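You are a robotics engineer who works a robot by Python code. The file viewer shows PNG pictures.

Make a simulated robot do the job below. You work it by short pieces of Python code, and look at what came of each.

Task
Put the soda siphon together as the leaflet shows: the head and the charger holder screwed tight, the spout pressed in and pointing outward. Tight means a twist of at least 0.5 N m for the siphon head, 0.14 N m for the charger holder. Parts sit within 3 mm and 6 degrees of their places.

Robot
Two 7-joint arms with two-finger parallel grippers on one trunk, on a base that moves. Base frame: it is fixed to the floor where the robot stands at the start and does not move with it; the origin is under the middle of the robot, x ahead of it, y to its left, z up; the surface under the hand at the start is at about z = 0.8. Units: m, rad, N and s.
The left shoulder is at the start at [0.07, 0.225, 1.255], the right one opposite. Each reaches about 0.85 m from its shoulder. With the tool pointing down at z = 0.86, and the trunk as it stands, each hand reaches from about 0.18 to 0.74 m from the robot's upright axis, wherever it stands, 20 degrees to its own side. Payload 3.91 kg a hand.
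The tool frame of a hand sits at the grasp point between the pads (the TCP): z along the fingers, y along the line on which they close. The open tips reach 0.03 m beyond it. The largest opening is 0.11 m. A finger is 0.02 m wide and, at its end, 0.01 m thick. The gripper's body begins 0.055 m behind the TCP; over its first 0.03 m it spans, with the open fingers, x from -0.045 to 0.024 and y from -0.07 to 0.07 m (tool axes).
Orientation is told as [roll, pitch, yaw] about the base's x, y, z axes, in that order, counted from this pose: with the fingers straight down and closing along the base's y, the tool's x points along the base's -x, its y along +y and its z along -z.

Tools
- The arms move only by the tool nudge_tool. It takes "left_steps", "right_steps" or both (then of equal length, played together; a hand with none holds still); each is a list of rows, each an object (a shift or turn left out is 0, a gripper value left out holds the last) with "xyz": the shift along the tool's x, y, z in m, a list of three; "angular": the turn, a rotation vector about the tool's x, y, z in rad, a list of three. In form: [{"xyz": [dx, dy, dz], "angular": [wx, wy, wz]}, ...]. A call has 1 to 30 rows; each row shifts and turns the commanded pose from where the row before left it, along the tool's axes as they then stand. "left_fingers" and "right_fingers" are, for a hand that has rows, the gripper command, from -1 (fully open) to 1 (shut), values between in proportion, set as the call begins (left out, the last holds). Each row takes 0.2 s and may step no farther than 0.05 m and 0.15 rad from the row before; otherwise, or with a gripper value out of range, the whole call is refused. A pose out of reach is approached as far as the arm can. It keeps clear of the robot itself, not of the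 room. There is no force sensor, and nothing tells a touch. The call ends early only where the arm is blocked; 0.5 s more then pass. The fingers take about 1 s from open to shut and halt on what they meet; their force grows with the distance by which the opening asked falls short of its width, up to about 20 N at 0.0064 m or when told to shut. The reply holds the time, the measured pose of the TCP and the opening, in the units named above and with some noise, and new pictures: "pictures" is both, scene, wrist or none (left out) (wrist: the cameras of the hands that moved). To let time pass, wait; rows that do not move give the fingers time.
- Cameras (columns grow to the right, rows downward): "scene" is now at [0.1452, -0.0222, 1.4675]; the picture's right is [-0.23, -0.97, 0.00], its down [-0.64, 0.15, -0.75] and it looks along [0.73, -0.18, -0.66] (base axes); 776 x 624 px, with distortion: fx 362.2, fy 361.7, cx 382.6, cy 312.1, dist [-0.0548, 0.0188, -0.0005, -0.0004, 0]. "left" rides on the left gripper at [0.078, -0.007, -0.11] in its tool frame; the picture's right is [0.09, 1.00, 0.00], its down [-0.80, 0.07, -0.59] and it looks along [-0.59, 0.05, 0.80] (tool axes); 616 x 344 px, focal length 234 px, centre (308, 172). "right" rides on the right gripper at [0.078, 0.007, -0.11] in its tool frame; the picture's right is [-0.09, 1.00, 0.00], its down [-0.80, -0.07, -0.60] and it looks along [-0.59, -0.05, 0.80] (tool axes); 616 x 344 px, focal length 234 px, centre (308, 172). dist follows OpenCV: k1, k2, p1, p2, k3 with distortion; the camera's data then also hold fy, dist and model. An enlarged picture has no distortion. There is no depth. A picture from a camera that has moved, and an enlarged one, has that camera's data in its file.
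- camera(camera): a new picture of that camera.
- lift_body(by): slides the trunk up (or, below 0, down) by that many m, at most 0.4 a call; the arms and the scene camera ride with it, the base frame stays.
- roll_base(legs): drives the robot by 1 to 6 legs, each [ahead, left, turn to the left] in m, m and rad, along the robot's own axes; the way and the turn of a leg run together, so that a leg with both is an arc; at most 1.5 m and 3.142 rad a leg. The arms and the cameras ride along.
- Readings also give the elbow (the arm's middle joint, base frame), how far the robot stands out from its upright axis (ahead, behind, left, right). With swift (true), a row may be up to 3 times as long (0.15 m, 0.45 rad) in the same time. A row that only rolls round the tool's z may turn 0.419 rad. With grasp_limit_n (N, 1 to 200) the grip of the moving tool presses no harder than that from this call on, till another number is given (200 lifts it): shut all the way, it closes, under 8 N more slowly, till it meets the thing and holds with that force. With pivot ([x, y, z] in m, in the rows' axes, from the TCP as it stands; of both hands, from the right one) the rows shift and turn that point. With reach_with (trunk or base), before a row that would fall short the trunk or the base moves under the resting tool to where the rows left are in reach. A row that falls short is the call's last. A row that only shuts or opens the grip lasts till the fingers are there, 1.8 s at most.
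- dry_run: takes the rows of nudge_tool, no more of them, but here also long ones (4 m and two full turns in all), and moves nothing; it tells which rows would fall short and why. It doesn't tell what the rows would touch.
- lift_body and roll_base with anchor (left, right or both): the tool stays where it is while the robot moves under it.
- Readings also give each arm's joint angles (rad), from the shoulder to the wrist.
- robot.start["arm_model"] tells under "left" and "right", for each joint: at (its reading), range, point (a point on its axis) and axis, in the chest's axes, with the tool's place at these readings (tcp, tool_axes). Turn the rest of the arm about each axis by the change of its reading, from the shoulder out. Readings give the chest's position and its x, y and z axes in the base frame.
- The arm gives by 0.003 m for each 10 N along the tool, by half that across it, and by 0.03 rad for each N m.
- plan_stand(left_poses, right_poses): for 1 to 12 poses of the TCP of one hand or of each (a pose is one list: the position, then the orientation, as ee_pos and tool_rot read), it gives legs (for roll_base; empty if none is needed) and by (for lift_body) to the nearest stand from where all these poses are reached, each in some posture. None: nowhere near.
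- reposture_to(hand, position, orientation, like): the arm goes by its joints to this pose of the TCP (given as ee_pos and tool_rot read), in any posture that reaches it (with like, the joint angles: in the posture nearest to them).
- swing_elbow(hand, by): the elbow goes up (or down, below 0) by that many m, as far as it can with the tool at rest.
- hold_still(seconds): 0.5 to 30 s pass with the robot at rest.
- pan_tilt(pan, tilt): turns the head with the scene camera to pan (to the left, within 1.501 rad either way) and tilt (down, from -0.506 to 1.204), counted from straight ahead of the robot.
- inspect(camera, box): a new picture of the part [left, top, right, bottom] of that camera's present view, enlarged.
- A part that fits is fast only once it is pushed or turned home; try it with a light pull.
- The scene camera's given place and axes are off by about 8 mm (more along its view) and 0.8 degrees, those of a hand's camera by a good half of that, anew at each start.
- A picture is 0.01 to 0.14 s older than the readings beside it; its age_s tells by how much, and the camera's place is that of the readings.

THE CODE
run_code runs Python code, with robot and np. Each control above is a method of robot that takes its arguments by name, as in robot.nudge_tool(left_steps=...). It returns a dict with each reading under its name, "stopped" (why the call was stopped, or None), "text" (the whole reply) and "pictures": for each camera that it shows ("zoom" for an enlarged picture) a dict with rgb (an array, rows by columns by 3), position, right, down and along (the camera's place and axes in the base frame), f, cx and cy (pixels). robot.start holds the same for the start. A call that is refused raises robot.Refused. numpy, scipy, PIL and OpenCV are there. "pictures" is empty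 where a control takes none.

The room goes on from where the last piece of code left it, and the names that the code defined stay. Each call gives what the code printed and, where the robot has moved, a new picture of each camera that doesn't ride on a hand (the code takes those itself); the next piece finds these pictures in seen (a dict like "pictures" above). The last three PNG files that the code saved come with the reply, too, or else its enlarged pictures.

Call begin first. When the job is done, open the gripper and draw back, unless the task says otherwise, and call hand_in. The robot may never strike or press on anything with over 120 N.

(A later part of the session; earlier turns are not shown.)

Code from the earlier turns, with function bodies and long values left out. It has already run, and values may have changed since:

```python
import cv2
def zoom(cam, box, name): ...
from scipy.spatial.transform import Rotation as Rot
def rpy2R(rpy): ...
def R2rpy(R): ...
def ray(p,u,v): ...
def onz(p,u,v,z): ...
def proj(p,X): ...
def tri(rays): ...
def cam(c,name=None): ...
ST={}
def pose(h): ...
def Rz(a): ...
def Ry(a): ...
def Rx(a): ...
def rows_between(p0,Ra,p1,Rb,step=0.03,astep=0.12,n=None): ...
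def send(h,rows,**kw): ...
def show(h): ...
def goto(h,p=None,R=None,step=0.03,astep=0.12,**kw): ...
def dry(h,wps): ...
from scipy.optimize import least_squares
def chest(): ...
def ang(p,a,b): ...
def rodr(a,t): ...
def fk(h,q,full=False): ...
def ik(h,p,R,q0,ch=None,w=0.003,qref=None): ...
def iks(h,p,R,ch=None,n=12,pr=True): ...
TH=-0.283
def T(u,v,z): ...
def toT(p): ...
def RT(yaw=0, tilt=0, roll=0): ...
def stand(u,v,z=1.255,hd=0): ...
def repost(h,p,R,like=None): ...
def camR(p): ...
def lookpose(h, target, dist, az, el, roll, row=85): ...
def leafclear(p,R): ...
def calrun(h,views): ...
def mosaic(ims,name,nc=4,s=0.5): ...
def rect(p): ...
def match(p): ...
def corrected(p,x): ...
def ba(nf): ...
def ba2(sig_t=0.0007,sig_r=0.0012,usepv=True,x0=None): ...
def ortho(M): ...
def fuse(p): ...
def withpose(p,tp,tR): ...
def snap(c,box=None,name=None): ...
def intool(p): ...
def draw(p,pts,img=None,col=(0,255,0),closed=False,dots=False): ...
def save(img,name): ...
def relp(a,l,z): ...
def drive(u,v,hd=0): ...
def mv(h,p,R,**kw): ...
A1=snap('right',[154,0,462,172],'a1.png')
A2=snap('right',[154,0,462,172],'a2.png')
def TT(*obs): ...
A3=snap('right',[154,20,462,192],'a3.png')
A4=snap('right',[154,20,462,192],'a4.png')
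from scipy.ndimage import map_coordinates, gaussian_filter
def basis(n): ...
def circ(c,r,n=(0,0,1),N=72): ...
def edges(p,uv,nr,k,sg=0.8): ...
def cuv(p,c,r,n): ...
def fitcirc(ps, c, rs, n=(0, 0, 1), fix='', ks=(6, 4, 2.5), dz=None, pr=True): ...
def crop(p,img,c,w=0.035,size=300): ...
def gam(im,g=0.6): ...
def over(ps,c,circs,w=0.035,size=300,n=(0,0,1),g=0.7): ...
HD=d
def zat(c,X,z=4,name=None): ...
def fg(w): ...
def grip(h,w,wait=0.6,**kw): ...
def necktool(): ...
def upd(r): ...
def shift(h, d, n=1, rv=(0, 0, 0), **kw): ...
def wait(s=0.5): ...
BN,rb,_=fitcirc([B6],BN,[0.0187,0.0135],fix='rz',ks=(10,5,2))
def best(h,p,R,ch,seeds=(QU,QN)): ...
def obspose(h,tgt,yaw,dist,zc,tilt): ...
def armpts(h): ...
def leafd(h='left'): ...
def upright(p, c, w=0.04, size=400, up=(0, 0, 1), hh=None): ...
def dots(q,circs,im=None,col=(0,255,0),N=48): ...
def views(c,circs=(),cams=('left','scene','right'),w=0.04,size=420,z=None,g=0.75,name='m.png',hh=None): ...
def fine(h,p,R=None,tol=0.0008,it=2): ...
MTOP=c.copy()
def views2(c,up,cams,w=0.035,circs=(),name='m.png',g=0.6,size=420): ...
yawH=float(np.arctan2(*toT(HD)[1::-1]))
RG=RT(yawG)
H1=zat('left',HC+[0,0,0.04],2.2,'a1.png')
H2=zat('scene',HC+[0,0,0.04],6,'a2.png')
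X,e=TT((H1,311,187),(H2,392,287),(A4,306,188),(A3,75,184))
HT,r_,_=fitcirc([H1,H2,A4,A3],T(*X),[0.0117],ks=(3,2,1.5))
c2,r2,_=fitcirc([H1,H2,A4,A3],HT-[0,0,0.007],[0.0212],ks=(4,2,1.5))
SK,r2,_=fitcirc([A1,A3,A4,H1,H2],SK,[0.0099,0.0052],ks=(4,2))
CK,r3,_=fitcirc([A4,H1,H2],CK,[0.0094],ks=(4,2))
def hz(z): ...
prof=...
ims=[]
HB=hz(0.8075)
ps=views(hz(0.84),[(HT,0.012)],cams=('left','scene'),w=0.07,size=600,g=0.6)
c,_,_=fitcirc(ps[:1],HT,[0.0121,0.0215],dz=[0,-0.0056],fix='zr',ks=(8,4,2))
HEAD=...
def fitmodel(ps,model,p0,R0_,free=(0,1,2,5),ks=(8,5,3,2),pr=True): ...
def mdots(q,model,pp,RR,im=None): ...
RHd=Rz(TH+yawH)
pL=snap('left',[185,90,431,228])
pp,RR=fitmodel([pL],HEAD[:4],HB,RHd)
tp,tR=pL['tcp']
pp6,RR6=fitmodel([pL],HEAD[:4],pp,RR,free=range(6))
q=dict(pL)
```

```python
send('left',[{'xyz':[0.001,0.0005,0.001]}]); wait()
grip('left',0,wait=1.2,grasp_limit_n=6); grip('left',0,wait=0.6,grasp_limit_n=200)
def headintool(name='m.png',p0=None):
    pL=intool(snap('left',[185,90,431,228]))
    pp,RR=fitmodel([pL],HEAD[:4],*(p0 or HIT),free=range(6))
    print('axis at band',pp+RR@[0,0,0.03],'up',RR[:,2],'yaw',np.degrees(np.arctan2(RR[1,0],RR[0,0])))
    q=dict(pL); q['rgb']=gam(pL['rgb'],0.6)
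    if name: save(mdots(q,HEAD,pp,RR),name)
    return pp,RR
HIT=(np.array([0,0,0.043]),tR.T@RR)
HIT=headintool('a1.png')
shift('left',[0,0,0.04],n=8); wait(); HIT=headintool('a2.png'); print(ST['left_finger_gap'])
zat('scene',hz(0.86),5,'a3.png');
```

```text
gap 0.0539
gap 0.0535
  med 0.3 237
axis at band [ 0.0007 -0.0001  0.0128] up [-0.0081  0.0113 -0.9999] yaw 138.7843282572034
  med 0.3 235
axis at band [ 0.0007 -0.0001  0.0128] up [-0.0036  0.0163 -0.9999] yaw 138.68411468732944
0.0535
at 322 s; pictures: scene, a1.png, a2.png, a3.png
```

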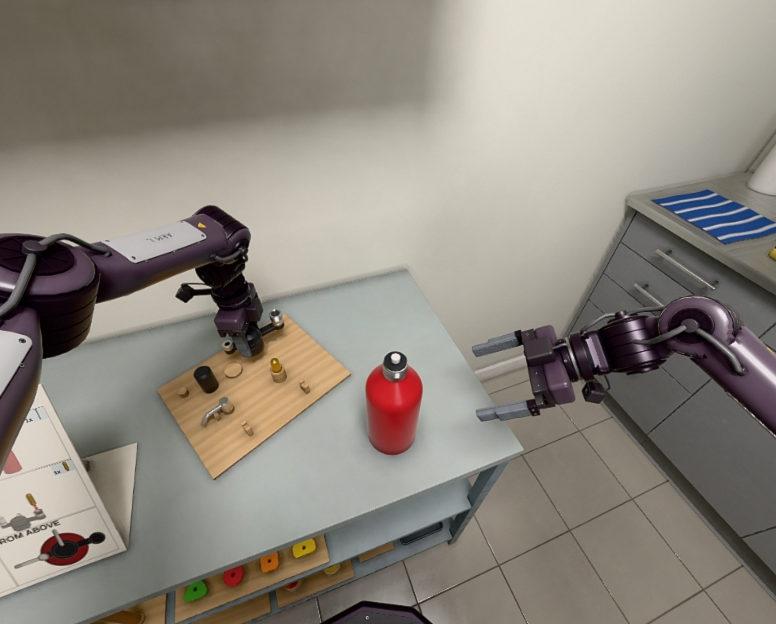

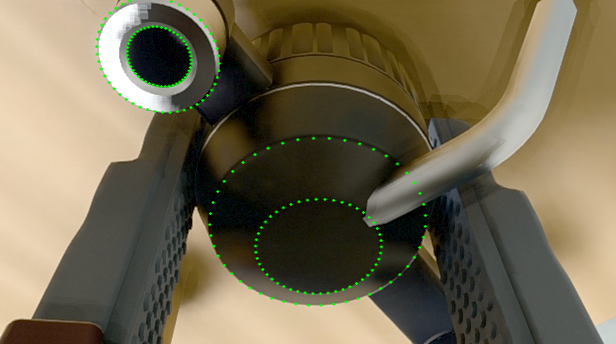

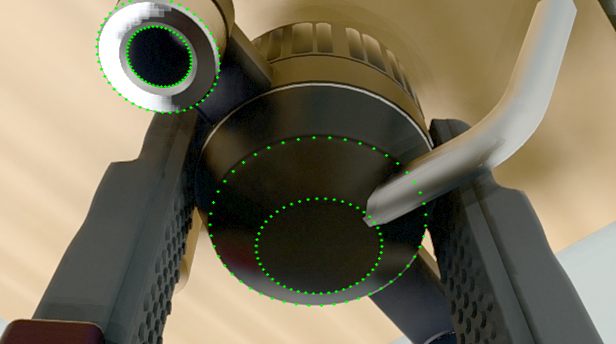

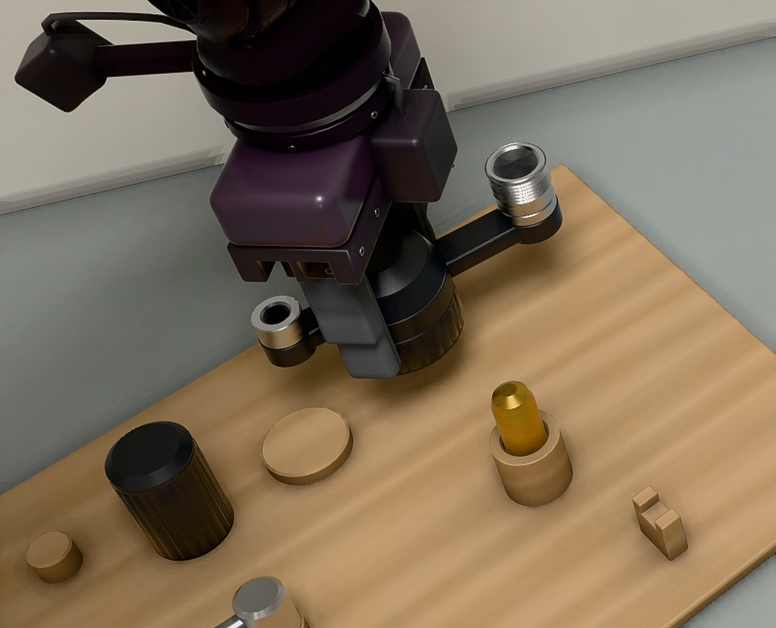

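```python
mv('left',hz(0.96),RG,step=0.02); mv('left',T(0.58,-0.15,1.06),RT(-1.5),step=0.025)
upd(robot.lift_body(by=0.08)); show('left'); show('right')
RS=RT(-0.6)
mv('left',np.r_[MTOP[:2],1.14],RS,step=0.02,astep=0.1); show('left')
HIT=headintool(None)
HAX=np.array([0.0007,-0.0001,0.043])   # head's bottom centre in the tool
fine('left',np.r_[MTOP[:2],1.046]-RS@HAX,RS); show('left')
tp,tR=snap('left')['tcp']; hb=tp+tR@HAX
ps=views(np.r_[MTOP[:2],1.04],[(hb,0.026),(BN-[0,0,0.003],0.0195)],w=0.045)
```

```text
left pos [ 0.5123 -0.3036  1.1399] rot [-0.006 -0.003 -1.786] gap 0.0535 q [2.066, 0.679, -2.11, 1.667, -1.318, 0.36, 1.447] elbow [0.4661, -0.0184, 1.4605]
right pos [ 0.2575 -0.544   1.0851] rot [ 0.016 -1.004  0.805] gap 0.1095 q [0.689, 0.918, -0.695, 1.674, -1.206, 0.391, 0.564] elbow [-0.1688, -0.5973, 1.2142]
left pos [ 0.3605 -0.4283  1.1397] rot [ 0.001 -0.001 -0.889] gap 0.0535 q [2.005, 0.223, -1.965, 1.613, -1.26, 0.403, 2.782] elbow [0.4231, -0.1458, 1.4722]
  med 0.29 268
axis at band [ 0.0007 -0.0001  0.0128] up [-0.0147  0.0087 -0.9999] yaw 138.92744937247738
left off [ 0.4 -1.1 -0.3] [ 0.003 -0.003  0.002]
left pos [ 0.3587 -0.4294  1.088 ] rot [ 0.004  0.    -0.881] gap 0.0535 q [1.904, 0.211, -2.0, 1.599, -1.206, 0.311, 2.798] elbow [0.4278, -0.1562, 1.4411]
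at 333 s; pictures: scene, m.png
```

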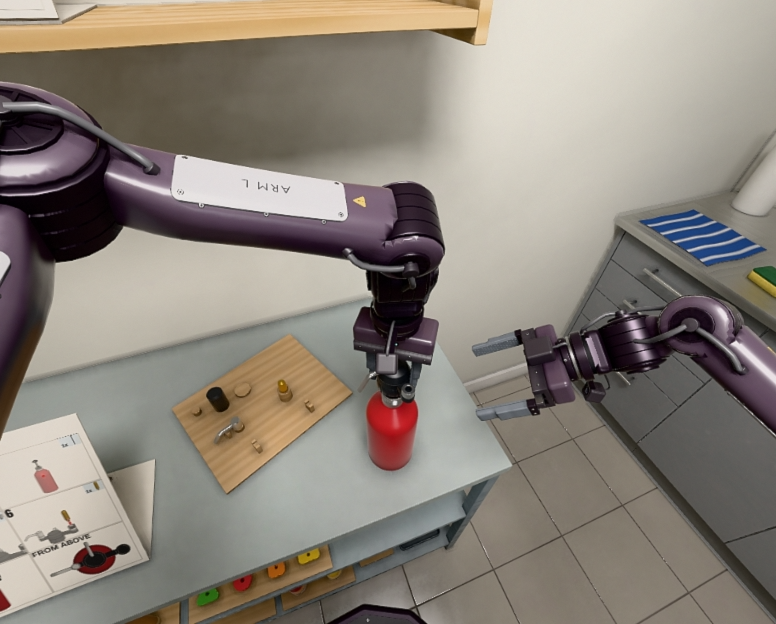

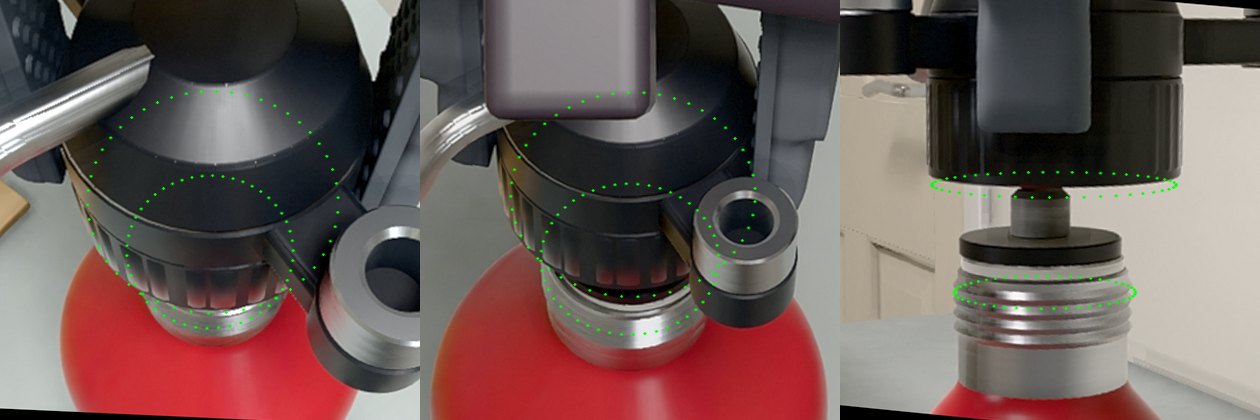

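```python
def sil(p,c,r,tol=0.003,hh=0.002,name=''):
    # lateral offset (mm, to the picture's right) and radius of an upright cylinder's outline at point c
    o=p['position']; d=np.array(c)-o; d[2]=0; D=np.linalg.norm(d); d/=D; rt=np.cross(d,[0,0,1]); out=[]
    G=gaussian_filter(np.sqrt(p['rgb'].astype(float)+8)*16,(0.7,0.7,0))
    for sg in(-1,1):
        s=np.arange(r-tol,r+tol,0.00005); I=0
        for z in np.linspace(-hh,hh,9):
            a=np.arcsin(s/D); P=np.array(c)+(sg*s*np.cos(a))[:,None]*rt-(s*np.sin(a))[:,None]*d+[0,0,z]; uv=proj(p,P)
            I=I+np.stack([map_coordinates(G[...,k],[uv[:,1],uv[:,0]],order=1,mode='nearest') for k in range(3)],-1)/9
        g=np.linalg.norm(I[8:]-I[:-8],axis=1); out.append((s[4:-4][g.argmax()],g.max()))
    off=(out[1][0]-out[0][0])/2; rr=(out[1][0]+out[0][0])/2
    print(f"  {name} {p['cam']}: off {off*1000:.2f} r {rr*1000:.2f} g {out[0][1]:.0f},{out[1][1]:.0f} right-dir {toT(rt)[:2]}")
    return off,rt
shift('left',T(-0.0024,0.0004,-0.008),n=4); wait()
ax=lambda z: np.r_[MTOP[:2],z]
ps=views(ax(1.03),[],w=0.04,size=520,g=0.6)
for p in ps:
    sil(p,ax(1.043),0.0272,name='collar'); sil(p,ax(1.006),0.0183,name='neck'); sil(p,ax(0.95),0.0475,name='body')
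```

```text
collar left: off 2.55 r 27.40 g 85,30 right-dir [-0.44  -0.898]
  neck left: off -1.77 r 18.27 g 36,17 right-dir [-0.44  -0.898]
  body left: off 0.73 r 49.58 g 1,2 right-dir [-0.44  -0.898]
  collar scene: off -0.43 r 25.18 g 49,3 right-dir [-0.3988 -0.9171]
  neck scene: off -1.12 r 17.87 g 49,47 right-dir [-0.3988 -0.9171]
  body scene: off -0.08 r 47.18 g 21,32 right-dir [-0.3988 -0.9171]
  collar right: off -0.98 r 26.48 g 70,63 right-dir [ 0.8931 -0.4498]
  neck right: off -1.47 r 18.37 g 38,13 right-dir [ 0.8931 -0.4498]
  body right: off 0.23 r 48.13 g 3,1 right-dir [ 0.8931 -0.4498]
at 335 s; pictures: scene, m.png
```

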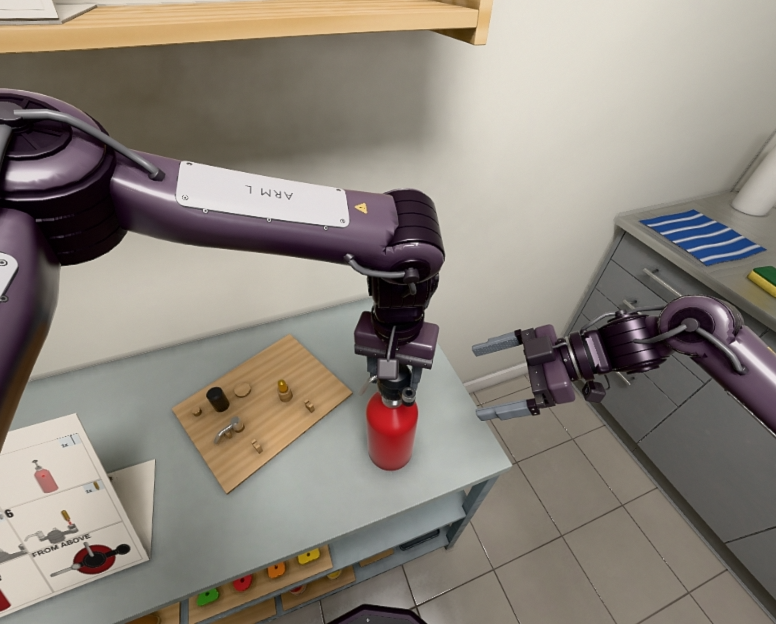

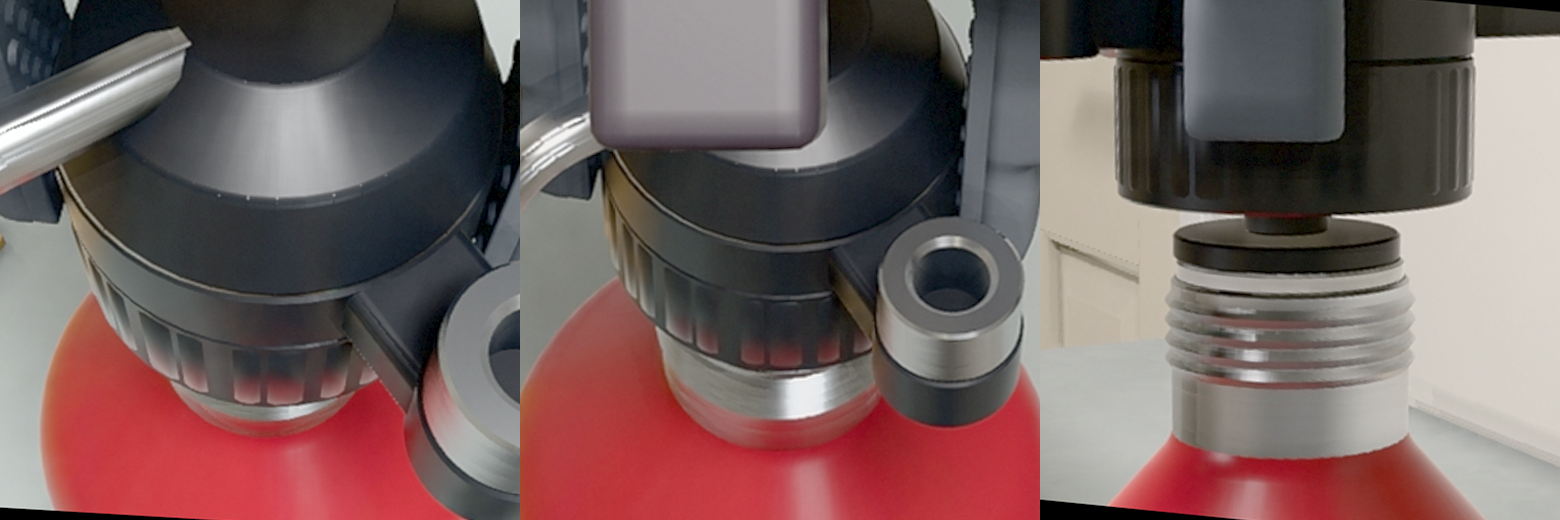

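```python
def rel():
    pL=zat('left',ax(1.02),3); pS=zat('scene',ax(1.04),6); pR=zat('right',ax(1.03),6)
    tp,tR=pL['tcp']; hp=tp+tR@HIT[0]; hR=tR@HIT[1]
    out=[]
    for p in[pL,pS]:
        h1,hR1=fitmodel([p],[((0,0,0.0482),0.0215,'near'),((0,0,0.034),0.0265,'near'),((0,0,0.0215),0.0265,'near'),HEAD[2],HEAD[3]],hp,hR,free=(0,1,5),ks=(8,4,2),pr=False)
        b1,_=fitmodel([p],[((0,0,0),0.0181,'near')],ax(1.0013),np.eye(3),free=(0,1),ks=(12,6,3),pr=False)
        d=h1-p['position']; d[2]=0; d/=np.linalg.norm(d); rt=np.cross(d,[0,0,1])
        print(p['cam'],'head',toT(h1),'neck',toT(b1),'diff',toT(h1-b1)[:2]*1000,'lateral',round((h1-b1)@rt*1000,2),toT(rt)[:2])
        q=upright(p,ax(1.03),0.04,520); q['rgb']=gam(q['rgb'],0.6); out.append(dots(q,[(b1,0.0181),(h1+hR1@[0,0,0.034],0.0265),(h1+hR1@[0,0,0.0482],0.0215)]))
    o1,rt=sil(pR,ax(hp[2]+0.008),0.0272,name='collar'); o2,_=sil(pR,ax(1.006),0.0183,name='neck'); print('right lateral',round((o1-o2)*1000,2),'head bottom z',hp[2])
    out.append(gam(upright(pR,ax(1.03),0.04,520)['rgb'],0.6)); mosaic(out,'m.png',3,1)
shift('left',T(0.0004,0.0018,-0.002),n=3); wait(); rel()
```

```text
left head [ 0.4621 -0.3091  1.0365] neck [ 0.4645 -0.311   1.0013] diff [-2.3715  1.9162] lateral -0.59 [-0.4674 -0.8841]
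scene head [ 0.4626 -0.3103  1.0365] neck [ 0.4633 -0.3099  1.0013] diff [-0.6953 -0.425 ] lateral 0.67 [-0.3994 -0.9168]
  collar right: off -0.70 r 26.35 g 70,77 right-dir [ 0.893 -0.45 ]
  neck right: off -1.57 r 18.37 g 35,13 right-dir [ 0.893 -0.45 ]
right lateral 0.87 head bottom z 1.0364627099833905
at 336 s; pictures: scene, m.png
```

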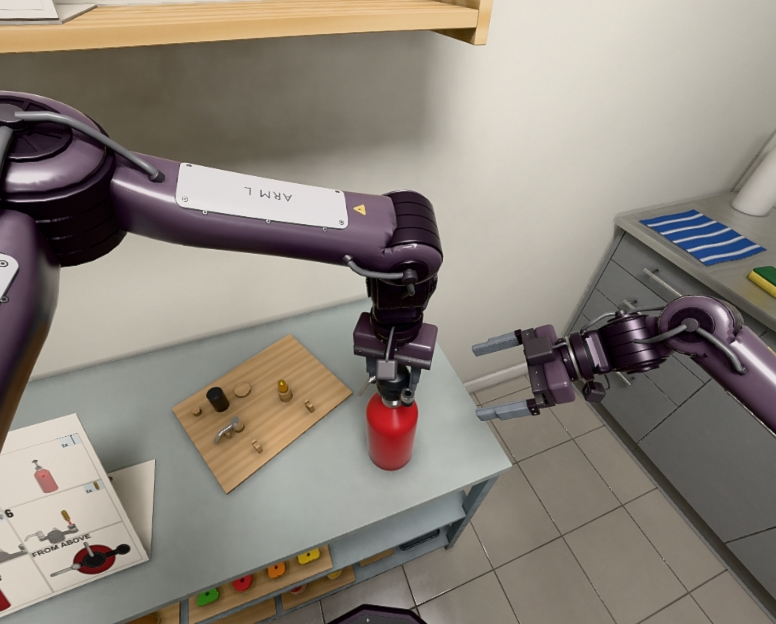

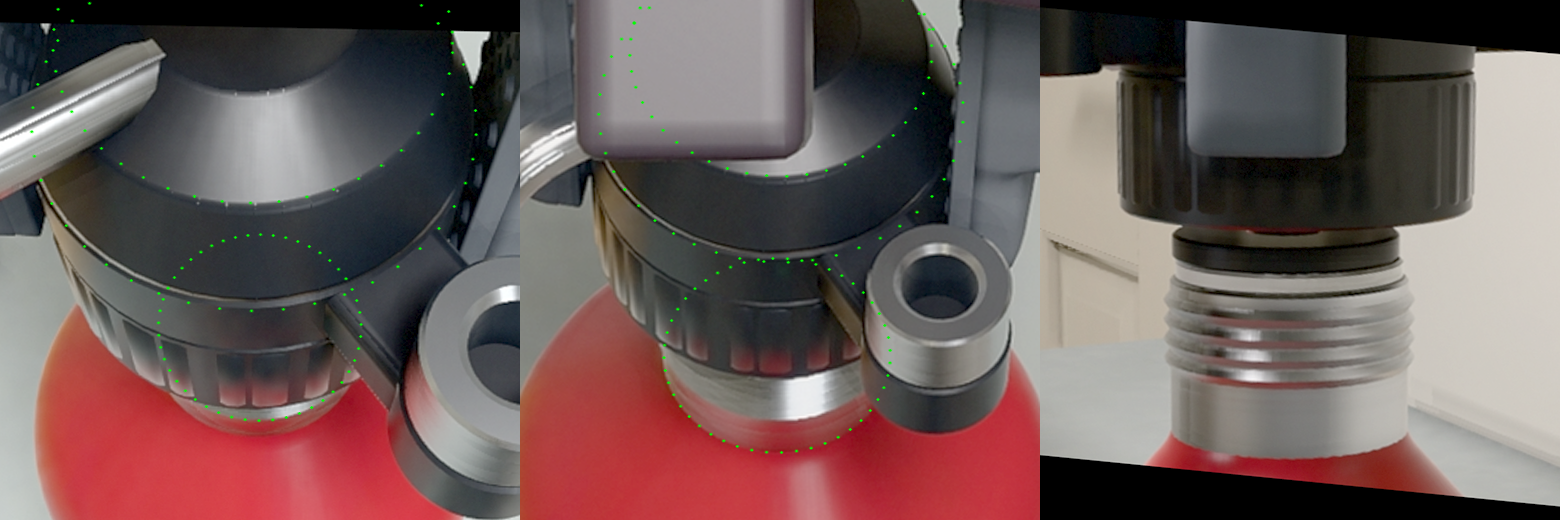

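```python
def edgez(p,c,r,tol=0.004,half=0.5):
    # height of a horizontal edge on the near side of an upright cylinder
    d=p['position']-np.array(c); a0=np.arctan2(d[1],d[0]); G=gaussian_filter(np.sqrt(p['rgb'].astype(float)+8)*16,(0.7,0.7,0))
    s=np.arange(-tol,tol,0.00005); I=0
    for a_ in a0+np.linspace(-half,half,25):
        P=np.array(c)+r*np.array([np.cos(a_),np.sin(a_),0])+s[:,None]*[0,0,1]; uv=proj(p,P)
        I=I+np.stack([map_coordinates(G[...,k],[uv[:,1],uv[:,0]],order=1,mode='nearest') for k in range(3)],-1)/25
    return c[2]+s,I
def headz():
    p=zat('right',ax(1.025),6); tp,tR=snap('left')['tcp']; zb=(tp+tR@HAX)[2]
    z,I=edgez(p,ax(1.002),0.0181,0.005); red=I[:,0]-I[:,1]; g=red[:-8]-red[8:]; z0=z[4:-4][g.argmax()]
    return p,z0,zb
L_=[]
shift('left',T(-0.0008,0.0004,-0.006),n=4); wait()
for i in range(4):
    p,z0,zb=headz(); print(i,'neck base',round(z0,4),'head bottom by arm',round(zb,4),ST['left_tool_rot'])
    q=upright(p,ax(z0+0.022),0.035,400); L_.append(gam(q['rgb'],0.6))
    if i<3: shift('left',[0,0,-0.0025],n=2); wait()
mosaic(L_,'m.png',4,1)
```

```text
0 neck base 1.0033 head bottom by arm 1.0299 [0.004, 0.0, -0.881]
1 neck base 1.0033 head bottom by arm 1.0275 [0.004, 0.0, -0.881]
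2 neck base 1.0033 head bottom by arm 1.0246 [0.004, 0.0, -0.881]
3 neck base 1.0032 head bottom by arm 1.0235 [0.002, -0.002, -0.881]
at 342 s; pictures: scene, m.png
```

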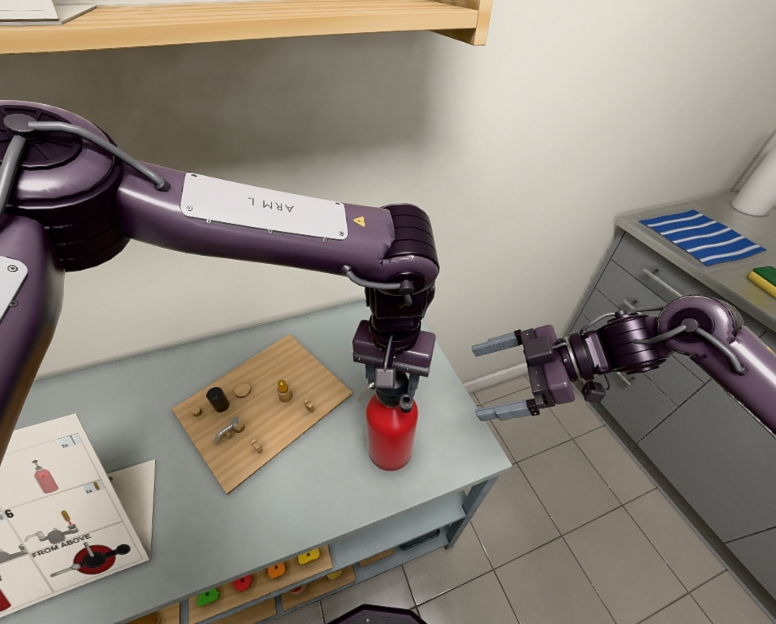

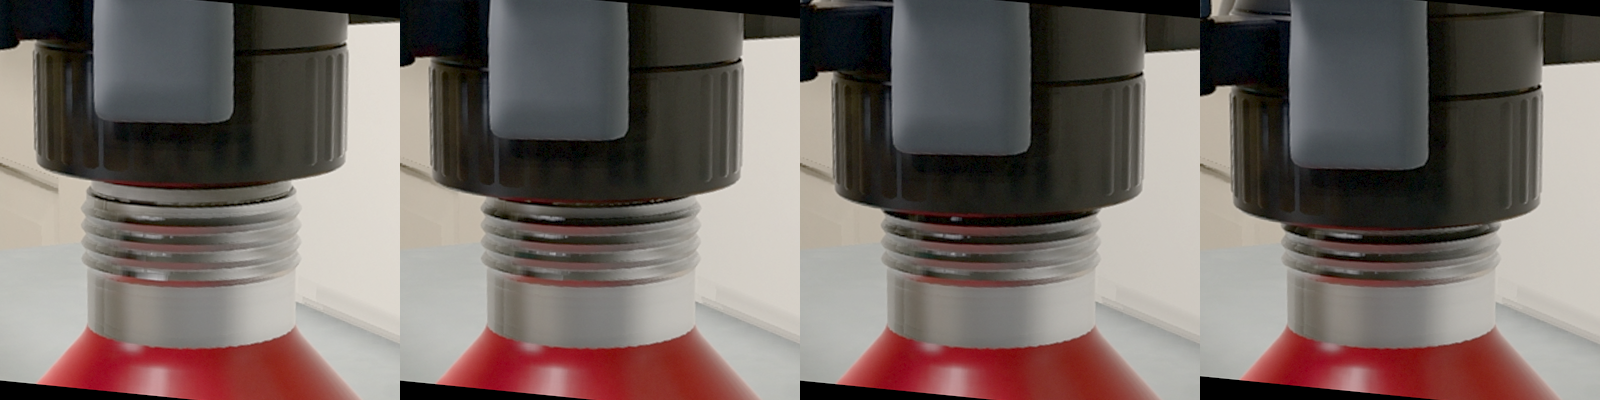

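```python
def headgap(ret=False):
    p,z0,zb=headz()
    z,I=edgez(p,ax(zb+0.002),0.0262,0.006,0.45); lum=I.sum(1)
    # the collar is dark, the neck below it bright
    g=lum[:-8]-lum[8:]; dark=np.array([lum[i+10:i+40].mean() if i+10<len(lum) else 1e9 for i in range(len(g))])
    g=np.where(dark<lum[-20:].mean()+45,g,0); z1=z[4:-4][g.argmax()]
    return p,z0,z1-z0,zb
shift('left',T(0.0003,-0.0002,0),n=1)
L_=[]; prev=None
for i in range(6):
    p,z0,gp,zb=headgap(); print(i,'collar over neck base',round(gp*1000,2),'arm',round(zb,4),ST['left_tool_rot'])
    q=upright(p,ax(z0+0.02),0.035,400); L_.append(dots(dict(q,rgb=gam(q['rgb'],0.6)),[(ax(z0+gp),0.0262)],N=24))
    if prev is not None and prev-gp<0.0005: break
    prev=gp
    if i<5: shift('left',[0,0,-0.0012],n=1); wait()
mosaic(L_,'m.png',3,1)
```

```text
0 collar over neck base 19.34 arm 1.0235 [0.002, 0.0, -0.881]
1 collar over neck base 19.33 arm 1.0235 [0.002, 0.0, -0.881]
at 343 s; pictures: scene, m.png
```

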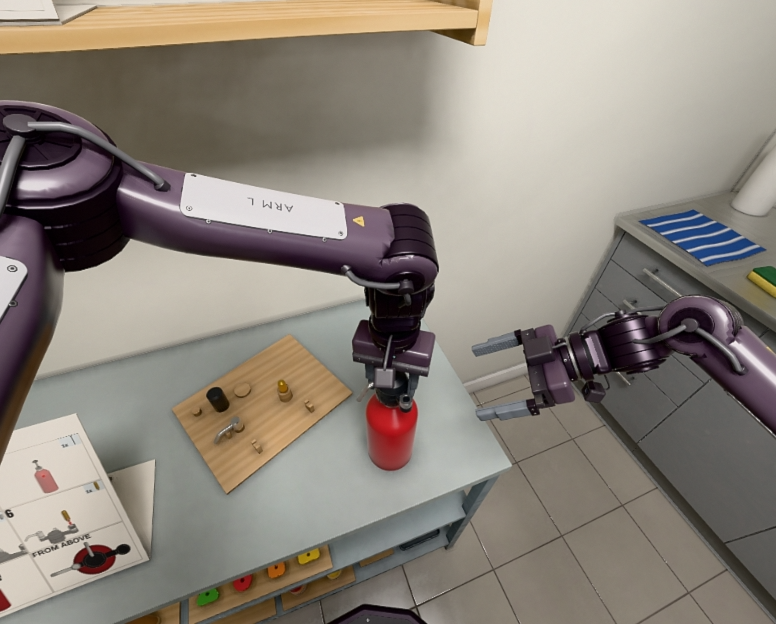

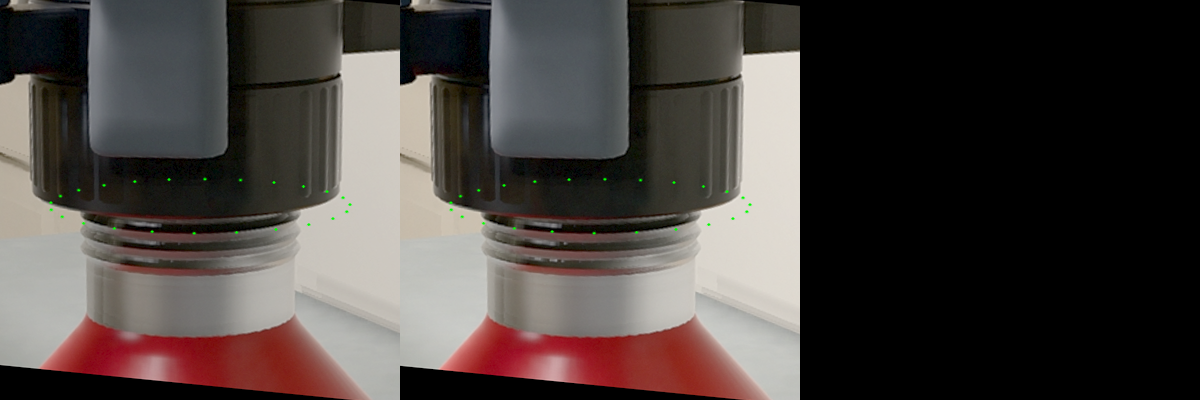

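```python
def collar():
    p,z0,zb=headz(); q=upright(p,ax(z0+0.02),0.035,400); g=cv2.cvtColor(q['rgb'],cv2.COLOR_RGB2GRAY).astype(float); o=[]
    for x in(58,318):
        c=g[170:300,x-4:x+5].mean(1); j=np.argmax(c>(c[:8].mean()+c[-8:].mean())/2); th=(c[:8].mean()+c[-8:].mean())/2
        o.append(170+j-(c[j]-th)/(c[j]-c[j-1]))
    print('collar rows',np.round(o,1),'arm',round(zb,4),ST['left_tool_rot'],'j7',ST['left_joint angles'][6],'gap',ST['left_finger_gap'])
    return gam(q['rgb'],0.6)
PITCH=0.003
def turn(ang,step=0.12,pitch=PITCH,piv=(0.0005,0,0),h='left'):
    n=int(np.ceil(abs(ang)/step)); rows=[{'xyz':[0,0,pitch*ang/n/2/np.pi],'angular':[0,0,ang/n]}]*n
    r=send(h,rows,pivot=[float(x) for x in piv])
    if 'out of reach' in r['text']: print('!!',[l for l in r['text'].split('\n') if 'reach' in l])
    return r
L_=[collar()]
shift('left',[0,0,-0.001]); wait(); L_.append(collar())
for i in range(2):
    turn(0.8); wait(); L_.append(collar())
mosaic(L_,'m.png',4,1)
```

```text
collar rows [205.8 205. ] arm 1.0235 [0.002, 0.0, -0.881] j7 2.805 gap 0.0535
collar rows [221.9 221.6] arm 1.02 [0.004, 0.0, -0.881] j7 2.805 gap 0.0535
collar rows [222.6 222.6] arm 1.0207 [0.0, -0.002, -1.679] j7 2.075 gap 0.0535
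collar rows [225.7 222.1] arm 1.0206 [0.002, -0.002, -2.48] j7 1.332 gap 0.0535
at 349 s; pictures: scene, m.png
```

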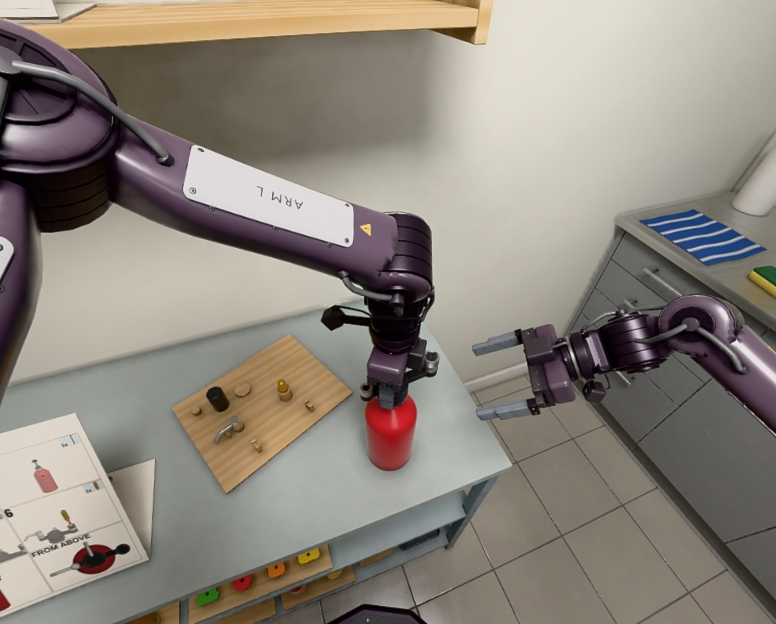

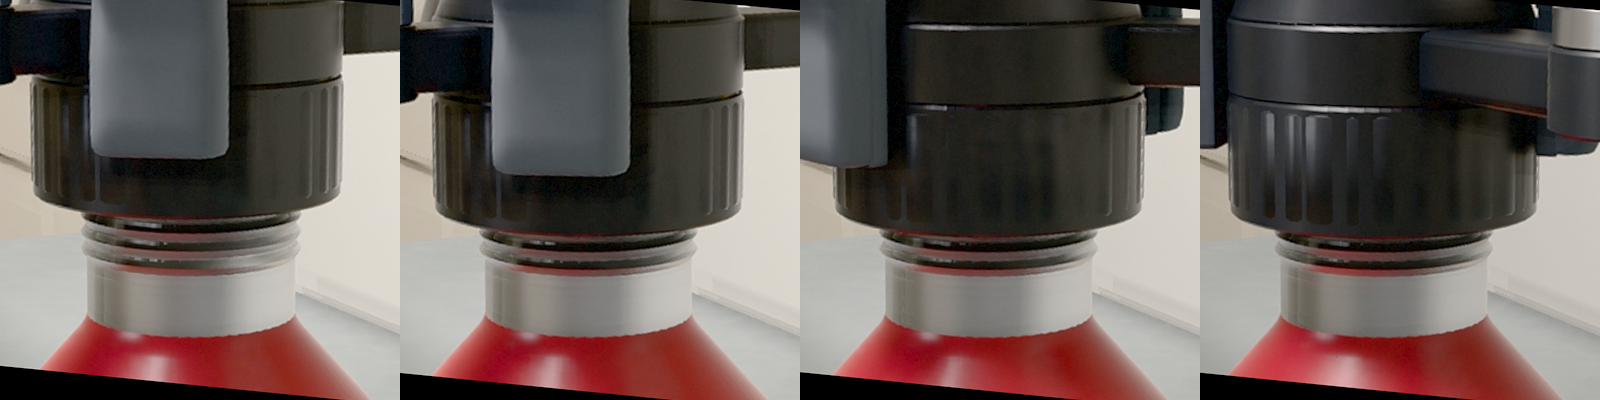

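```python
L_=[]
for i in range(3):
    shift('left',[0,0,-0.001]); wait(); L_.append(collar())
mosaic(L_,'m.png',3,1)
```

```text
collar rows [225.5 222.2] arm 1.0206 [0.002, 0.0, -2.48] j7 1.33 gap 0.0535
collar rows [225.7 222.3] arm 1.0206 [0.002, 0.0, -2.48] j7 1.33 gap 0.0535
collar rows [225.5 222.3] arm 1.0206 [0.002, 0.0, -2.48] j7 1.328 gap 0.0535
at 352 s; pictures: scene, m.png
```

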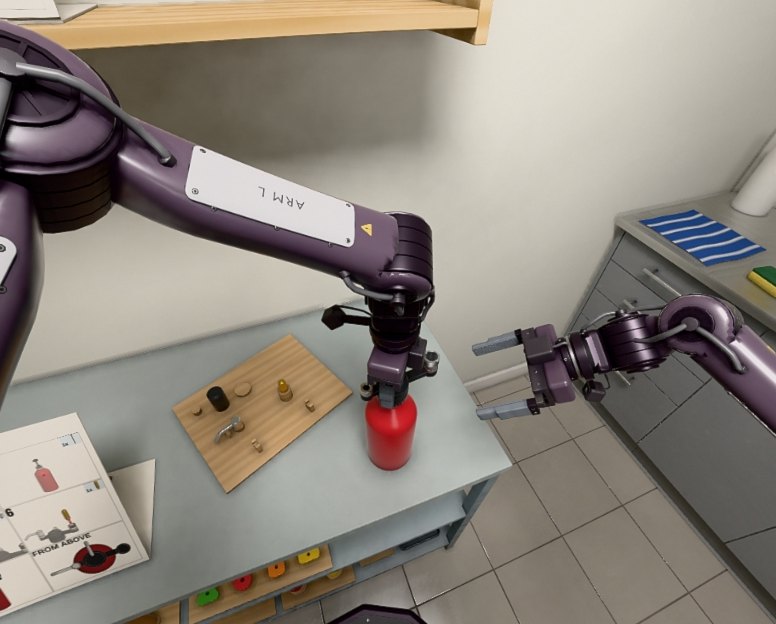

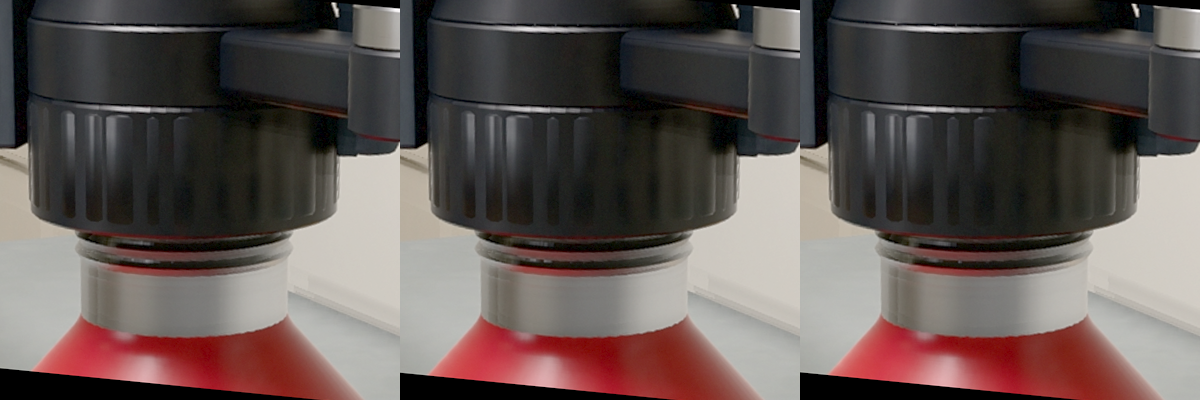

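```python
shift('left',[0,0,0.0017]); L_=[collar()]
for i in range(3):
    turn(0.7); wait(); L_.append(collar())
mosaic(L_,'m.png',4,1)
```

```text
collar rows [224.9 222.7] arm 1.0205 [0.001, 0.0, -2.48] j7 1.328 gap 0.0535
collar rows [227.2 223.7] arm 1.0203 [0.003, -0.001, 3.101] j7 0.637 gap 0.0535
collar rows [229.2 225.5] arm 1.0197 [0.002, 0.001, 2.401] j7 -0.054 gap 0.0535
collar rows [231.8 227.3] arm 1.0196 [0.002, -0.002, 1.704] j7 -0.775 gap 0.0535
at 358 s; pictures: scene, m.png
```

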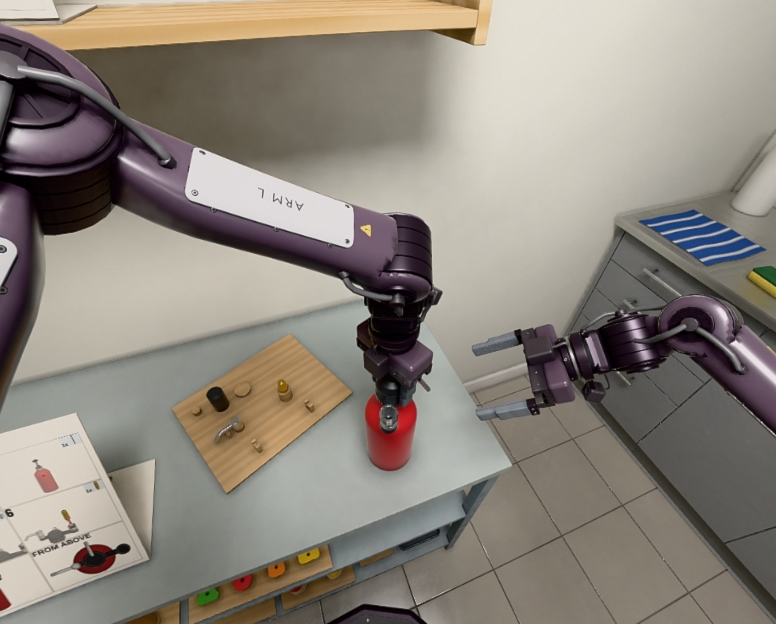

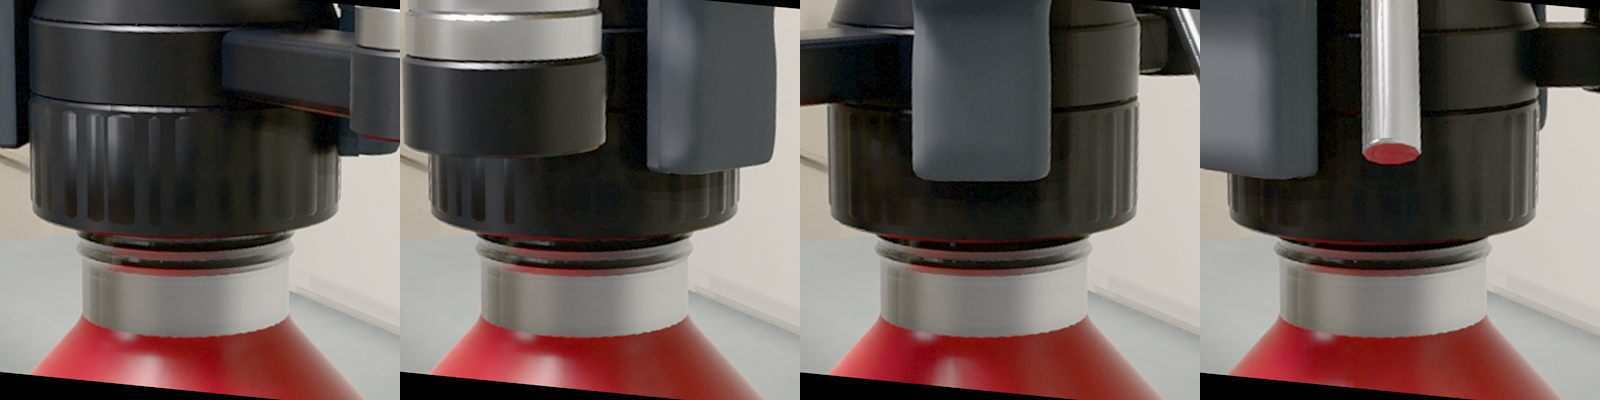

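```python
L_=[]
for i in range(3):
    turn(0.65); wait(); L_.append(collar())
mosaic(L_,'m.png',3,1); show('left')
```

```text
collar rows [233.4 228.8] arm 1.0198 [0.002, -0.001, 1.05] j7 -1.426 gap 0.0535
collar rows [234.4 231.5] arm 1.0183 [0.003, -0.002, 0.402] j7 -2.07 gap 0.0535
collar rows [236.4 233.4] arm 1.0179 [0.001, 0.001, -0.247] j7 -2.683 gap 0.0535
left pos [ 0.358  -0.4243  1.0603] rot [ 0.001  0.001 -0.247] gap 0.0535 q [2.063, 0.089, -2.304, 1.656, -0.853, 0.429, -2.683] elbow [0.3967, -0.1739, 1.4826]
at 365 s; pictures: scene, m.png
```

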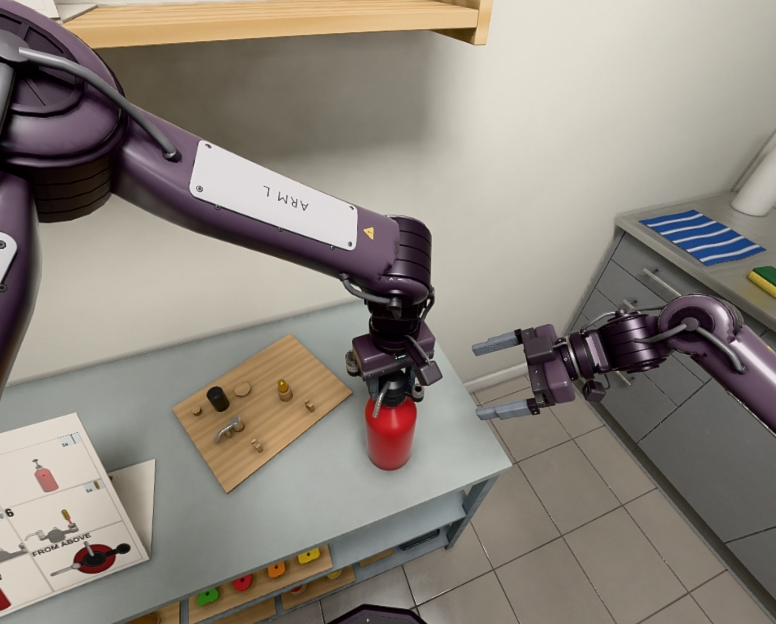

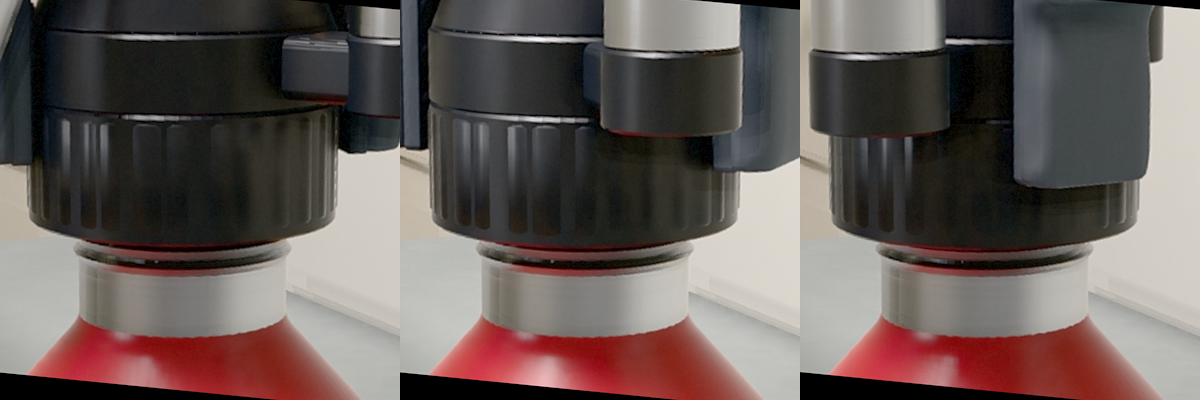

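```python
shift('left',[0,0,0.0015]); wait()
tp,tR=snap('left')['tcp']; HP0=tp+tR@HIT[0]; HR0=tR@HIT[1]
grip('left',0.066)
shift('left',[0,0,0.066],n=5)
turn(-np.pi,step=0.3,pitch=0,piv=(0,0,0)); wait(); show('left')
def findhead(p0,R0h,cams=('left','scene'),name='m.png',ks=(8,5,3,2),free=(0,1,2,5)):
    c=p0+[0,0,0.045]; ps=[zat(cn,c,6 if cn=='scene' else 2) for cn in cams]
    pp,RR=fitmodel(ps,HEAD,p0,R0h,ks=ks,free=free); print('head',toT(pp),'charger arm dir',round(float(np.arctan2(*toT(RR[:,0])[1::-1])),3))
    ims=[]
    for p in ps:
        q=upright(p,c,0.09,600,hh=480); q['rgb']=gam(q['rgb'],0.6); ims.append(mdots(q,HEAD,pp,RR))
    if name: mosaic(ims,name,len(ims),1)
    return pp,RR,ps
HR0=Rz(np.arctan2(HR0[1,0],HR0[0,0]))
HP1,HR1,ps=findhead(HP0,HR0)
```

```text
gap 0.0666
left pos [ 0.3573 -0.4251  1.1264] rot [0.    0.004 2.896] gap 0.0666 q [1.972, 0.236, -1.963, 1.634, -1.253, 0.365, 0.295] elbow [0.426, -0.1456, 1.4629]
  med 0.47 645
head [ 0.4617 -0.3068  1.02  ] charger arm dir 0.755
at 371 s; pictures: scene, m.png
```

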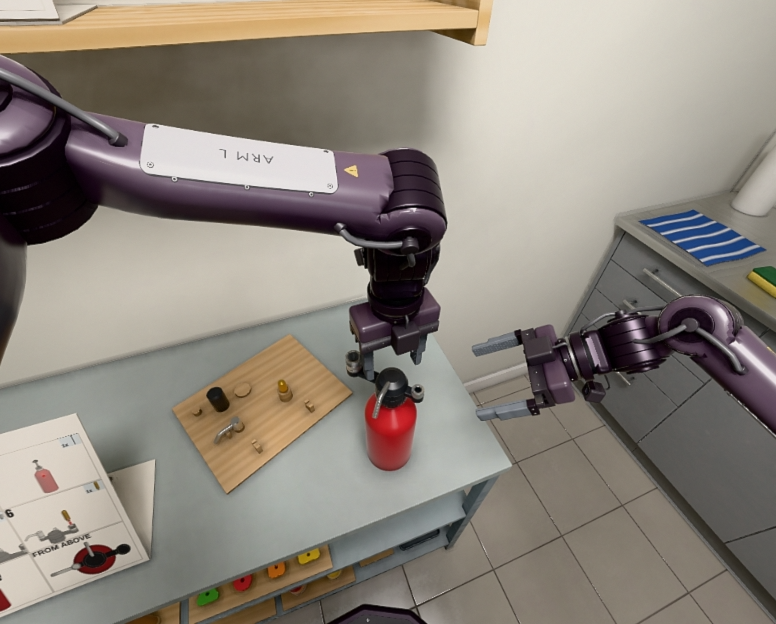

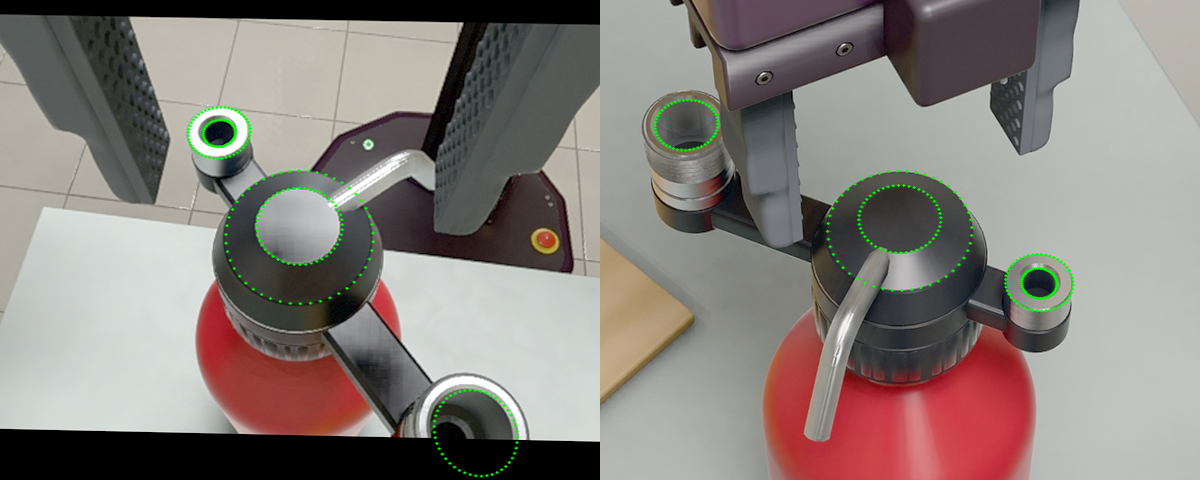

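```python
def regrip(HP,HR,flip,press=0.0012):
    yh=float(np.arctan2(*toT(HR[:,0])[1::-1])); R=RT(yh-np.radians(41)+(np.pi if flip else 0))
    assert Rot.from_matrix(R@pose('left')[1].T).magnitude()<0.5
    fine('left',HP+[0,0,0.09],R,it=1); fine('left',HP+[0,0,0.0425],R)
    pL=snap('left',[185,90,431,228]); pp,RR=fitmodel([pL],HEAD,HP,HR); tp,tR=pL['tcp']; d=tR.T@(pp-tp); print('in tool',d)
    if np.linalg.norm(d[:2])<0.004: send('left',[{'xyz':[float(d[0]-0.0003),float(d[1]),0]}])
    grip('left',0,wait=1.0,grasp_limit_n=6); grip('left',0,wait=0.5,grasp_limit_n=200)
    pL=intool(snap('left',[185,90,431,228])); pp,RR=fitmodel([pL],HEAD,np.array([0,0,d[2]]),tR.T@RR); print('held',pp)
    if press: shift('left',[0,0,-press])
    return pp,RR
HIT=regrip(HP1,HR1,True); L_=[collar()]
for i in range(4):
    turn(np.pi/4,piv=(float(np.clip(HIT[0][0],-0.001,0.001)),0,0)); wait(); L_.append(collar())
mosaic(L_,'m.png',3,1); show('left')
```

```text
left off [ 0.8 -0.2 -0.5] [-0.005  0.007 -0.005]
left off [-0.4 -0.6  0.8] [-0.001  0.001 -0.005]
  med 0.45 178
in tool [ 0.0017 -0.      0.0429]
gap 0.0537
gap 0.0534
  med 0.29 166
held [ 0.0006 -0.      0.0433]
collar rows [234.7 234.5] arm 1.0209 [0.003, 0.001, 2.895] j7 0.295 gap 0.0534
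collar rows [237.5 236.3] arm 1.0204 [0.005, 0.005, 2.108] j7 -0.428 gap 0.0534
collar rows [237.5 240.1] arm 1.0189 [0.006, 0.008, 1.319] j7 -1.162 gap 0.0534
collar rows [239.9 242.3] arm 1.0194 [0.002, 0.0, 0.538] j7 -1.932 gap 0.0534
collar rows [178.3 250.7] arm 1.0185 [-0.002, -0.001, -0.244] j7 -2.656 gap 0.0534
left pos [ 0.36   -0.4254  1.0618] rot [-0.002 -0.001 -0.244] gap 0.0534 q [2.091, 0.061, -2.351, 1.655, -0.794, 0.457, -2.656] elbow [0.3877, -0.1756, 1.4911]
at 389 s; pictures: scene, m.png
```

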